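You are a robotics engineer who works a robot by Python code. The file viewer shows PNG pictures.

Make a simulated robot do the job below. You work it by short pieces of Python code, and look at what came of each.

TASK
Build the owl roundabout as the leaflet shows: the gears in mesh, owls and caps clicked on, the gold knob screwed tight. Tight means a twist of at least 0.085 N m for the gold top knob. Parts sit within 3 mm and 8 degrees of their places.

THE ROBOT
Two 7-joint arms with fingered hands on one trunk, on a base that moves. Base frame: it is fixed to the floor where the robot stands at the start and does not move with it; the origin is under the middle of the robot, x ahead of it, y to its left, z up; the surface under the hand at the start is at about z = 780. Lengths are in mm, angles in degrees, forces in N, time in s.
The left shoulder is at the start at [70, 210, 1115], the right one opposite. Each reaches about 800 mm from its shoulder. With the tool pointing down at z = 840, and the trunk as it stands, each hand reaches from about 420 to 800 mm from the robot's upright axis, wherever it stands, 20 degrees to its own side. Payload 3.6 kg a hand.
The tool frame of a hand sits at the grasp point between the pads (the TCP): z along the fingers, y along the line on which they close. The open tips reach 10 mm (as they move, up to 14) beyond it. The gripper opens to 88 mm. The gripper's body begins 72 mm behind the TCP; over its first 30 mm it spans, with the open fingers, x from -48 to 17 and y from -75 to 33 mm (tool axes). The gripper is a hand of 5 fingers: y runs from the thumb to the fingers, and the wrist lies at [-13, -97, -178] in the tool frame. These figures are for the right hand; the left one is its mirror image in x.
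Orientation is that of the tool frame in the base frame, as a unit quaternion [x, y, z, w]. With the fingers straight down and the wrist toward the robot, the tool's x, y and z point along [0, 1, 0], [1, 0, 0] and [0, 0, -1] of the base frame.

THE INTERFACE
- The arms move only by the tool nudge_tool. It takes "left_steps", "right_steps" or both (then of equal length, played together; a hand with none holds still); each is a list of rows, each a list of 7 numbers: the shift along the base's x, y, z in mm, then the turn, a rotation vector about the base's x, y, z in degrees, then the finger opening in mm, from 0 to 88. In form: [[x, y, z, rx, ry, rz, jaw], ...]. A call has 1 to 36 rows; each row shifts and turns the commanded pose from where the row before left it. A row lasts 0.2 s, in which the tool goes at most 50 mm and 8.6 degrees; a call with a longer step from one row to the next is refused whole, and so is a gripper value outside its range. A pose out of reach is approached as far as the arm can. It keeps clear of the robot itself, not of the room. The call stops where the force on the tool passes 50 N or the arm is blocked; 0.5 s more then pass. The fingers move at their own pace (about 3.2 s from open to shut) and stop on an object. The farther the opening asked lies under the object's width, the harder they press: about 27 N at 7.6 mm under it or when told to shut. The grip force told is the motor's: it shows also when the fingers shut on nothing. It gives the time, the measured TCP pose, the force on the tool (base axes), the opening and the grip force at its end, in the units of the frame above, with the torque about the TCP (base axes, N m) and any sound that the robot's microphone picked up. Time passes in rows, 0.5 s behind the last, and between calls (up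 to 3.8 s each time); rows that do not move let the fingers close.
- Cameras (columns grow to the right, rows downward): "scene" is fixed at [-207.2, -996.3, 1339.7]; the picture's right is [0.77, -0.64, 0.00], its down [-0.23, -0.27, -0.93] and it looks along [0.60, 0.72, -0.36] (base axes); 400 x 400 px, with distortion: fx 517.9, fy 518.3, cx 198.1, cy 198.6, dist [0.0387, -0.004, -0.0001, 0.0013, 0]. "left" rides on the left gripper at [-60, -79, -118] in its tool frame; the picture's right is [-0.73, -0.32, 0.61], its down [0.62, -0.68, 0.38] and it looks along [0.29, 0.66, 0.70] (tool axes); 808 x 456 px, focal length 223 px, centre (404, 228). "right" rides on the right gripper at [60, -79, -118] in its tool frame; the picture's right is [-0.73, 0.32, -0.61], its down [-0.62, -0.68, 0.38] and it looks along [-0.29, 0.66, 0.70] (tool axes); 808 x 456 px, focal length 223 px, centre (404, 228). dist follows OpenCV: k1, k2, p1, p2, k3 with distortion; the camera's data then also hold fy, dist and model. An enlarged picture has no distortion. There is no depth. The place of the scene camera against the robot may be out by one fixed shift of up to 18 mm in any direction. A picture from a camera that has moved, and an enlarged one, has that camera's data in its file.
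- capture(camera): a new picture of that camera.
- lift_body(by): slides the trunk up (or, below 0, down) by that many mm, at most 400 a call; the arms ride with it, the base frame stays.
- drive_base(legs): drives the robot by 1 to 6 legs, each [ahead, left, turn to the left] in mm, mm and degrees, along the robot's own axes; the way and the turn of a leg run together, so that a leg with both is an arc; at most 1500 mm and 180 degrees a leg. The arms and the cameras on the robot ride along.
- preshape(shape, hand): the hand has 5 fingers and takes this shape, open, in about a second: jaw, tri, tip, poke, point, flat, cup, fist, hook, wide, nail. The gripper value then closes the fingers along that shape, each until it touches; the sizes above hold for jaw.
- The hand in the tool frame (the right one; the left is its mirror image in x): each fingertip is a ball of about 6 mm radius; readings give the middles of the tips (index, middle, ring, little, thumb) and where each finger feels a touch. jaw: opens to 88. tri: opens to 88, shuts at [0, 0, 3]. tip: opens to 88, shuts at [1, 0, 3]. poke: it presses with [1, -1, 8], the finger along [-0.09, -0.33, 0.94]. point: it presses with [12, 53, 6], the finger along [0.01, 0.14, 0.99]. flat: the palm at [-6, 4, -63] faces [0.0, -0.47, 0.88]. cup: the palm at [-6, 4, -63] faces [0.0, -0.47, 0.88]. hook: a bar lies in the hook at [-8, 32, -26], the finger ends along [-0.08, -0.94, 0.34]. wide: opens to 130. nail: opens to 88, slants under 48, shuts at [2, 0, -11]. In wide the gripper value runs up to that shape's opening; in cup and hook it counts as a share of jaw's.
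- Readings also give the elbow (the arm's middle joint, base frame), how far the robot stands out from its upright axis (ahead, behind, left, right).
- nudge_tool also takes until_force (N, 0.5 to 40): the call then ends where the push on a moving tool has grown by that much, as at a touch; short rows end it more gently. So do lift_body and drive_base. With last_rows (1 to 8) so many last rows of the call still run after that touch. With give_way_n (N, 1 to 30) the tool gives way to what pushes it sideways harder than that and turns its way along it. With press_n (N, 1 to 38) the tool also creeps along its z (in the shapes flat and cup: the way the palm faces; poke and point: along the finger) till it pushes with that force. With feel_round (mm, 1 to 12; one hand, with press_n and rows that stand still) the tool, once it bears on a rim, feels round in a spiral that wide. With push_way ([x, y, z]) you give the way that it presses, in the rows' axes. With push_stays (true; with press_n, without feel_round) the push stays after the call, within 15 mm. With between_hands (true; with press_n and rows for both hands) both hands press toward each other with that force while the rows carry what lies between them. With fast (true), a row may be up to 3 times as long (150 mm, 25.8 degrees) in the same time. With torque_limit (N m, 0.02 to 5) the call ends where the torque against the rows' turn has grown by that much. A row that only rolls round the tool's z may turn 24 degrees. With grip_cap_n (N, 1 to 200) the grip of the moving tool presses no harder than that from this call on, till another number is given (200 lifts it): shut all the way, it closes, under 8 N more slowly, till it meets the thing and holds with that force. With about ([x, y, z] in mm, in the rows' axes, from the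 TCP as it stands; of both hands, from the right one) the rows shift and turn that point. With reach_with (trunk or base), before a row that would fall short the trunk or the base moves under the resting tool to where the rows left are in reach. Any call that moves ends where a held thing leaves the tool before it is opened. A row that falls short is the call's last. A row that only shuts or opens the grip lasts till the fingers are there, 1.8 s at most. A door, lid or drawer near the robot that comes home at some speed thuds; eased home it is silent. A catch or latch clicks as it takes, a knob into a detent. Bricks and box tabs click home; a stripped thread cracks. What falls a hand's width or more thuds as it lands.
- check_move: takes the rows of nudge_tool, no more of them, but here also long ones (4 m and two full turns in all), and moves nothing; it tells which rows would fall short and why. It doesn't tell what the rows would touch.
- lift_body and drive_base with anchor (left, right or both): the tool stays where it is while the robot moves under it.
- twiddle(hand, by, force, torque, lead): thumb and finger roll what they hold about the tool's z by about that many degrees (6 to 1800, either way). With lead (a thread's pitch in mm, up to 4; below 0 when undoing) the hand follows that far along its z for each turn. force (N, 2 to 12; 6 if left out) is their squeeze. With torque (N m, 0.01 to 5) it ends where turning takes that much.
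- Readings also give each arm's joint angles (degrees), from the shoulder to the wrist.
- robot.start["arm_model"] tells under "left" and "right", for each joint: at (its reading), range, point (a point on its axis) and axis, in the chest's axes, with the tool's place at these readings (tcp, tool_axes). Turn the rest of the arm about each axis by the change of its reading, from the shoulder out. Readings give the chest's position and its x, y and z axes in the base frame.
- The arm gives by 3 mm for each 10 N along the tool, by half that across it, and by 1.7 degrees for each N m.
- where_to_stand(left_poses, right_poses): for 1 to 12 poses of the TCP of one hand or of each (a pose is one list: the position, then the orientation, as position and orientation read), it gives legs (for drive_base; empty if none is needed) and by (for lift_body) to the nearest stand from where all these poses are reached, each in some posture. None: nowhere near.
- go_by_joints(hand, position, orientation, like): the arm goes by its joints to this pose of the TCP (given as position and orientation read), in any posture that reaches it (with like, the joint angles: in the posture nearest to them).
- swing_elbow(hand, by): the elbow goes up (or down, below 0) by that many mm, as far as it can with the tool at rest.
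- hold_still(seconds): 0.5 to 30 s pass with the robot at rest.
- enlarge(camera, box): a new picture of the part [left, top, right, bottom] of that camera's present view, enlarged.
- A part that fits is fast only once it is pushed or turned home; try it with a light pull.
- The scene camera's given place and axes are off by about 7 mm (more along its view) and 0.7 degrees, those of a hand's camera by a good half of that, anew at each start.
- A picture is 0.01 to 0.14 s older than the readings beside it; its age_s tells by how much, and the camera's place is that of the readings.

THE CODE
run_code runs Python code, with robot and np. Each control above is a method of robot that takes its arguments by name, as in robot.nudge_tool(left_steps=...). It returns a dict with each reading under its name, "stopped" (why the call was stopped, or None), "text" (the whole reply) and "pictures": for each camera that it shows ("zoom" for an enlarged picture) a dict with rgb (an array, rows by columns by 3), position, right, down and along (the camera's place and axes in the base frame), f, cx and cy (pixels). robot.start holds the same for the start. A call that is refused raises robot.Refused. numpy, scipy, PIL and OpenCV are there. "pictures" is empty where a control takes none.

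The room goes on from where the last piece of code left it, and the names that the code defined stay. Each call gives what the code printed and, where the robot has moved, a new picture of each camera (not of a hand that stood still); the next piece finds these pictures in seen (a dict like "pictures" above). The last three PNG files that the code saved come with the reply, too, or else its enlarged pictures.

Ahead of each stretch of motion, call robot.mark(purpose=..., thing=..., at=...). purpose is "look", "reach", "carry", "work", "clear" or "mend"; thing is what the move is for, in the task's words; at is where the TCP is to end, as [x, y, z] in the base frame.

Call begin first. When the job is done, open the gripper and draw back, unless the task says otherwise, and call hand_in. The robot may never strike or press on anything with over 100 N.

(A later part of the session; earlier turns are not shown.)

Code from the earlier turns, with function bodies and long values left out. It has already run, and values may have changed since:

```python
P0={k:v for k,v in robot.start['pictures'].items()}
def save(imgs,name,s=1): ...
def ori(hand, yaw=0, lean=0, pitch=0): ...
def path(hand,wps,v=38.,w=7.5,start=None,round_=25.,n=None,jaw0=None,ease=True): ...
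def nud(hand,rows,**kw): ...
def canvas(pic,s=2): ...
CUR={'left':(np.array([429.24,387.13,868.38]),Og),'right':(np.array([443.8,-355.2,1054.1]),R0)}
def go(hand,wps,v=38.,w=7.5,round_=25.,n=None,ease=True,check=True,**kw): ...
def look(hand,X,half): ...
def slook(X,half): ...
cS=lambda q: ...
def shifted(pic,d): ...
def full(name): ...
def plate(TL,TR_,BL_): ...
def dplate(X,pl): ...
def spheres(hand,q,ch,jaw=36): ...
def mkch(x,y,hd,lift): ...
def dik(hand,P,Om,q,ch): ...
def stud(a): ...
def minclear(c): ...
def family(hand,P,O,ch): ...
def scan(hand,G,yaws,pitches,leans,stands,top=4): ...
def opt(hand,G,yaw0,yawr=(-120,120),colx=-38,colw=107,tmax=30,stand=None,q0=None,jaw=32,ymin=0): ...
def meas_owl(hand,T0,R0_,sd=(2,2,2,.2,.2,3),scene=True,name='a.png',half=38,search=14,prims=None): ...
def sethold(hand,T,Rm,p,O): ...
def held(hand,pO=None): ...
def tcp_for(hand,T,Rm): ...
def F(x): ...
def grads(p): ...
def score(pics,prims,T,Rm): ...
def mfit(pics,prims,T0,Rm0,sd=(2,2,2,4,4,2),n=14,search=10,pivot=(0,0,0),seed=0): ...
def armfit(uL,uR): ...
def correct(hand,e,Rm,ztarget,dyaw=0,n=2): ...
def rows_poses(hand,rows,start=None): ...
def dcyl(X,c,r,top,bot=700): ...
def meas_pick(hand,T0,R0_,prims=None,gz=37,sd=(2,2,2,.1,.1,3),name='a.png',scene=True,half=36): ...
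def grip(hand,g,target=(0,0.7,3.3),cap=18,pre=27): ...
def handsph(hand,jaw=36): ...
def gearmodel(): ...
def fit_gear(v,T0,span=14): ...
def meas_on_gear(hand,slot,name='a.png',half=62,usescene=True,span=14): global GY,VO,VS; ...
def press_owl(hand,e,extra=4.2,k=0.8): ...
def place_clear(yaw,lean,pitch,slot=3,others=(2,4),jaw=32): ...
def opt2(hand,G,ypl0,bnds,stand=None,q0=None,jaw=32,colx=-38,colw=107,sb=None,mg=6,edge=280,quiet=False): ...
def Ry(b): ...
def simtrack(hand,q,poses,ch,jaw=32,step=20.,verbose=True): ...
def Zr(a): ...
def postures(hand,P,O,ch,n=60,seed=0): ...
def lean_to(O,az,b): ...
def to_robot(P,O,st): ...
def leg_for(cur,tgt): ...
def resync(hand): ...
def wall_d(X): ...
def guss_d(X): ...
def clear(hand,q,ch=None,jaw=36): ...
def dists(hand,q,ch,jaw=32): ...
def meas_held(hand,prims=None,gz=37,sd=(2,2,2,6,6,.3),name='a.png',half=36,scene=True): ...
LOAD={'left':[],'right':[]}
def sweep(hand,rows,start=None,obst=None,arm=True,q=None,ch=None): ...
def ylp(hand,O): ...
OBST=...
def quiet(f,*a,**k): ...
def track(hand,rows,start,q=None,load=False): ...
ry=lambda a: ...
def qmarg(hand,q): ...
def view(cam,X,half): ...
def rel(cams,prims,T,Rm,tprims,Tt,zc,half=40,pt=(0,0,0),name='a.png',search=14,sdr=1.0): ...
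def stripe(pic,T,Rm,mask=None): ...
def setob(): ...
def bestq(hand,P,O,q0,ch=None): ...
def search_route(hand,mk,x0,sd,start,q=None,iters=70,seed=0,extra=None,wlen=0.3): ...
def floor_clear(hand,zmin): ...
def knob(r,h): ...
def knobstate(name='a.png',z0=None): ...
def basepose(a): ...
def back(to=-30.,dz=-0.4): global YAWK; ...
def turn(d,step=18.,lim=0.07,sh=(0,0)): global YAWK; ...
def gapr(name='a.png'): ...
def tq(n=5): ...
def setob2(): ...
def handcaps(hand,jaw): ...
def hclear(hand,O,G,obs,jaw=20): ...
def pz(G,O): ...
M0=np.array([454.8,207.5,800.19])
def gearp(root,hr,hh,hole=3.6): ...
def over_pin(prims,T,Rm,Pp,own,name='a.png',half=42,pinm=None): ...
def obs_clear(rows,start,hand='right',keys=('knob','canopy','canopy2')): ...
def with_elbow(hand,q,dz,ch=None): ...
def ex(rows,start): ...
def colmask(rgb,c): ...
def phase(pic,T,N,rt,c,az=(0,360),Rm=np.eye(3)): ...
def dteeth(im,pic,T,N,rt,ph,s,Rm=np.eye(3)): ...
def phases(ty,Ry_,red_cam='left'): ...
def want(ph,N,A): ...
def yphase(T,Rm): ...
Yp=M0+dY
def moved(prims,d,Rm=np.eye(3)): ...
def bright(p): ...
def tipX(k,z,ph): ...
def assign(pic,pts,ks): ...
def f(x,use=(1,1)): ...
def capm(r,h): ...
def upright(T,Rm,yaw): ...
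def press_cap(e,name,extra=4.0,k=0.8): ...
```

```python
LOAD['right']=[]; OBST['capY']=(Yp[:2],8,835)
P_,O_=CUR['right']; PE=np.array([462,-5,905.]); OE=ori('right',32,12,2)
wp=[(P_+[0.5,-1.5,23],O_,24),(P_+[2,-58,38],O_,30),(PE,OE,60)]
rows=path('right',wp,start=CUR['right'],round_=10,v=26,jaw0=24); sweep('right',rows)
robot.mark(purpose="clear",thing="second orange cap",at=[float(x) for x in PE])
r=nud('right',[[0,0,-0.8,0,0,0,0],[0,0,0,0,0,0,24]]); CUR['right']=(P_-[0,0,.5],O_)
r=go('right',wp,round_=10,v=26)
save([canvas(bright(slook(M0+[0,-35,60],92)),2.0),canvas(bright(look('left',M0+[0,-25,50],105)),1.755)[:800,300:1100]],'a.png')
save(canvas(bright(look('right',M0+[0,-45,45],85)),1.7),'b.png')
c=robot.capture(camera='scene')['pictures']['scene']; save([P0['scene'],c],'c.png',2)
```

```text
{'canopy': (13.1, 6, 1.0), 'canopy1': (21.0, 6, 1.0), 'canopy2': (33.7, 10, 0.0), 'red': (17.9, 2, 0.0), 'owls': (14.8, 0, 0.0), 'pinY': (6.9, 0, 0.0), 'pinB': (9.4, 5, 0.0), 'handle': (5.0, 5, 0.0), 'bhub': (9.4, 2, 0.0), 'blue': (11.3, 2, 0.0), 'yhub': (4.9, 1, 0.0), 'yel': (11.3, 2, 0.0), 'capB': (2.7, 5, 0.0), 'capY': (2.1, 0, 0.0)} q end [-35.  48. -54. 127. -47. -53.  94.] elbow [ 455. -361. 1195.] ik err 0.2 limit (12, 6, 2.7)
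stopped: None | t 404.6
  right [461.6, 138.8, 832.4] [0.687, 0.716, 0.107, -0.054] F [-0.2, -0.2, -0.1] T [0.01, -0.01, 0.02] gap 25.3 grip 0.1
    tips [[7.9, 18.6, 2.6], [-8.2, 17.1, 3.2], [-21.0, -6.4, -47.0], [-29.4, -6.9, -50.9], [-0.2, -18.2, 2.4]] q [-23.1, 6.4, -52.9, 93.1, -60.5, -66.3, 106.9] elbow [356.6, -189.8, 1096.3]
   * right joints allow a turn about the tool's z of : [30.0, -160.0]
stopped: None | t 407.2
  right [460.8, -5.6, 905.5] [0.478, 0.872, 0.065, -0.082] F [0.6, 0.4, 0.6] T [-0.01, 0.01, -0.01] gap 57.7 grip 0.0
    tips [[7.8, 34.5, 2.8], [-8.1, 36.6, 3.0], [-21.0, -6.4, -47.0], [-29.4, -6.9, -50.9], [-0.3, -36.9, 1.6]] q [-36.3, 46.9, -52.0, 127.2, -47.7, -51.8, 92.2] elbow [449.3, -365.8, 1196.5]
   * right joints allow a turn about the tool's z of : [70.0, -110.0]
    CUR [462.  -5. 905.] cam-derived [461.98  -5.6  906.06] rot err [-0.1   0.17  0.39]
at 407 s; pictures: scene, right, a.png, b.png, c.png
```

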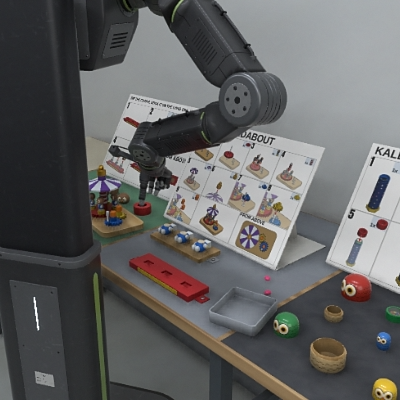

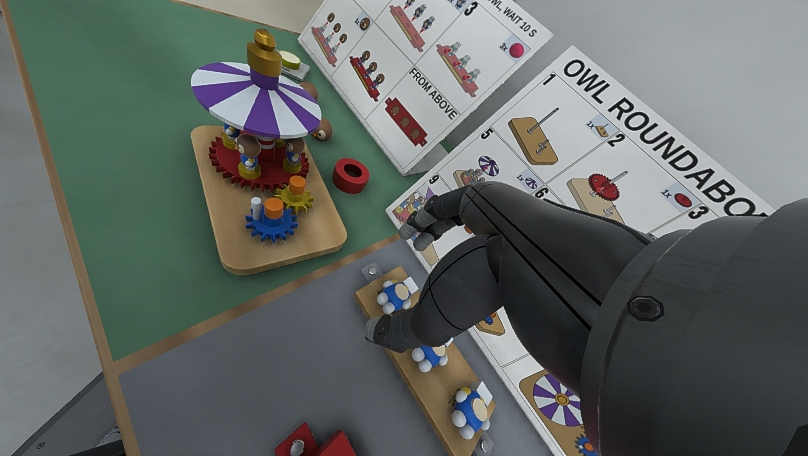

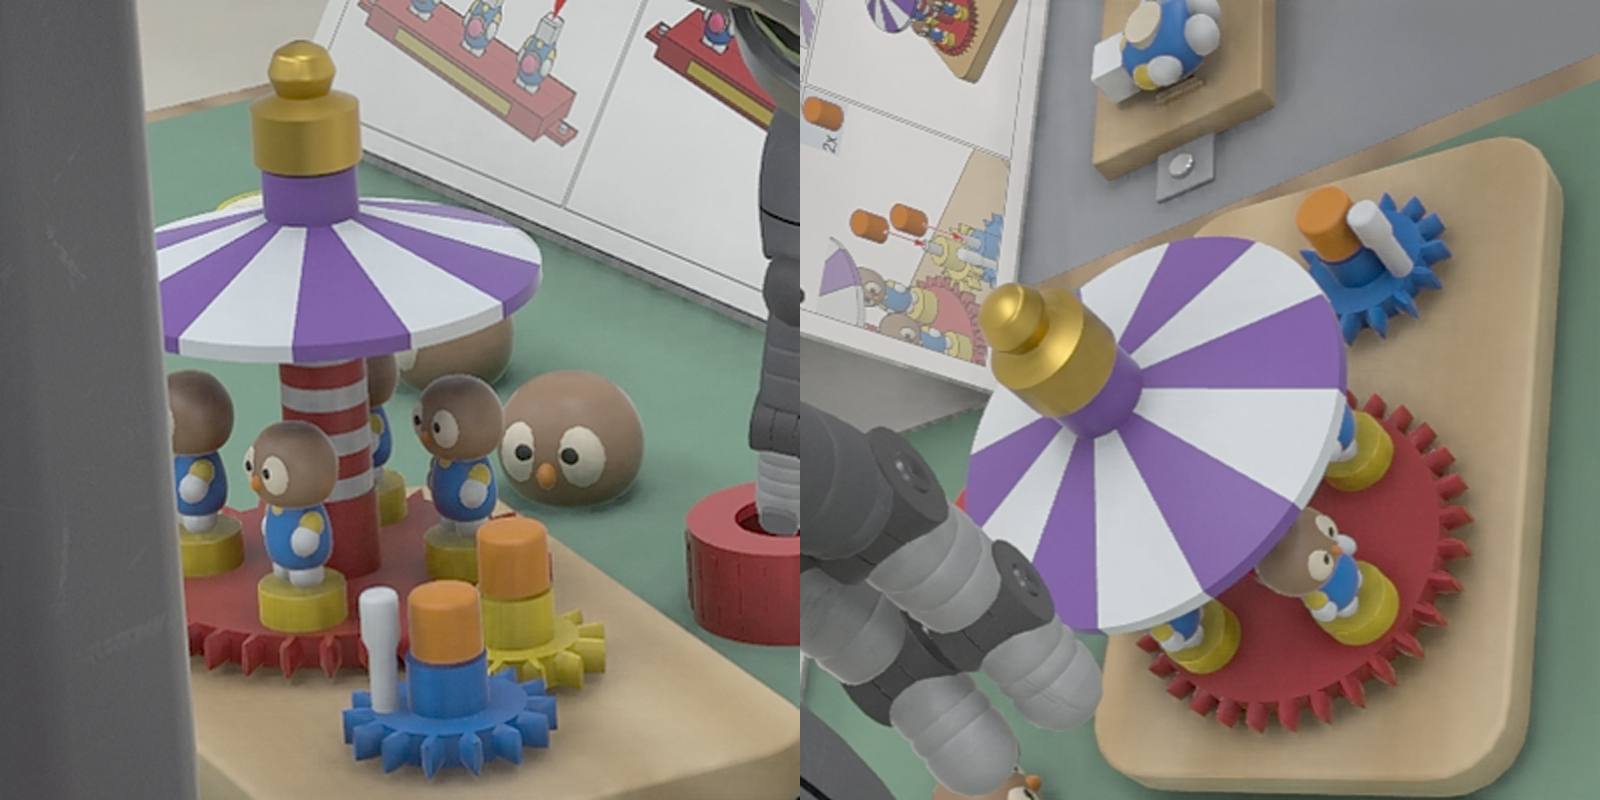

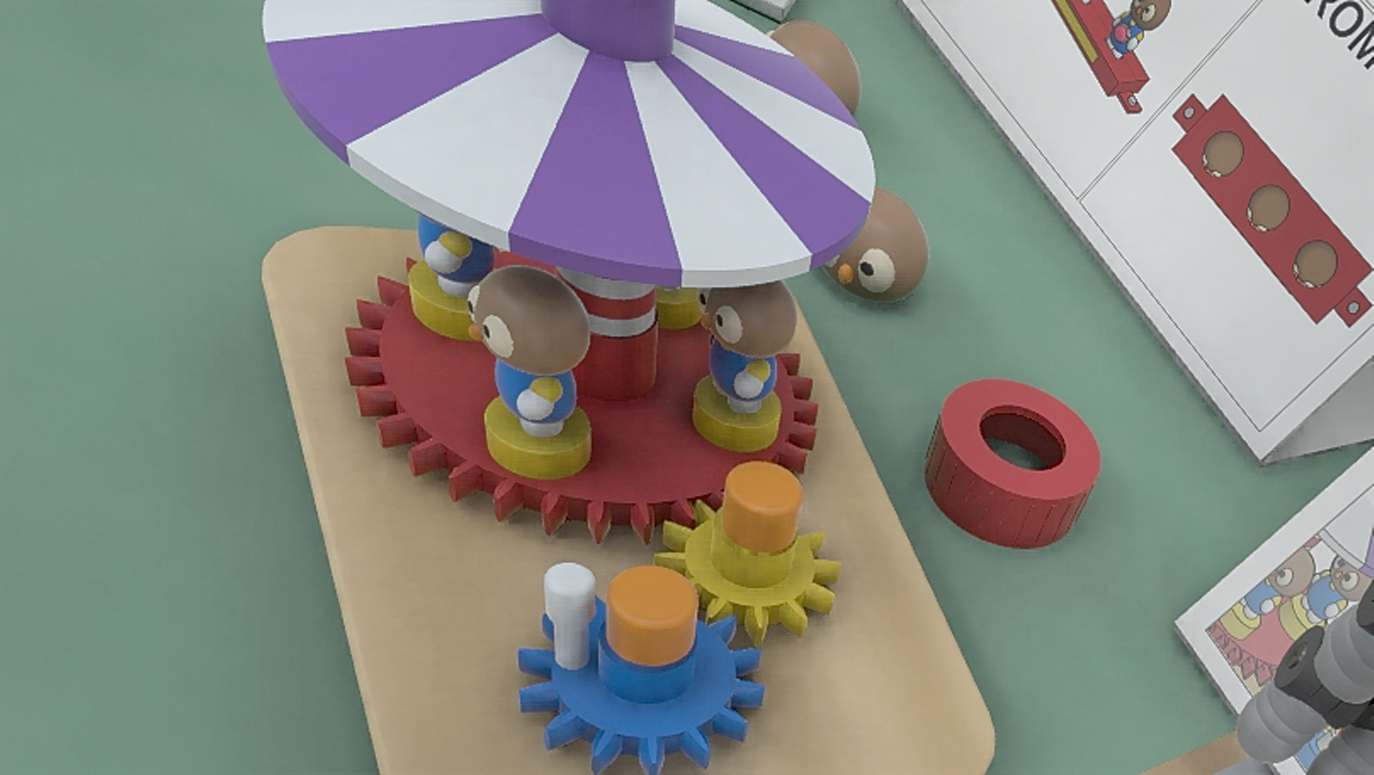

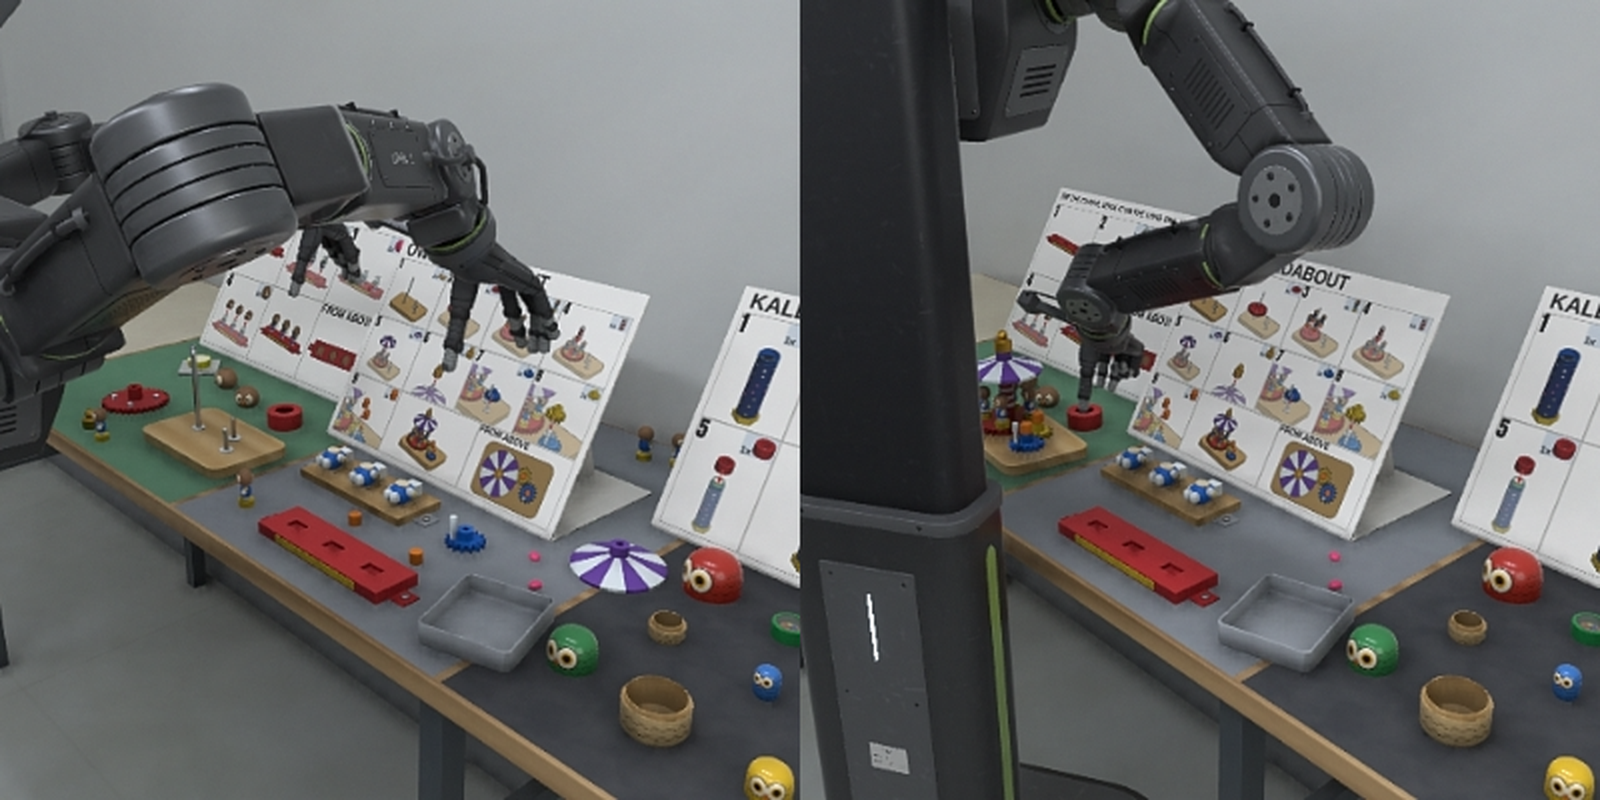

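Request:
hand_in()

```text
Handed in.
```

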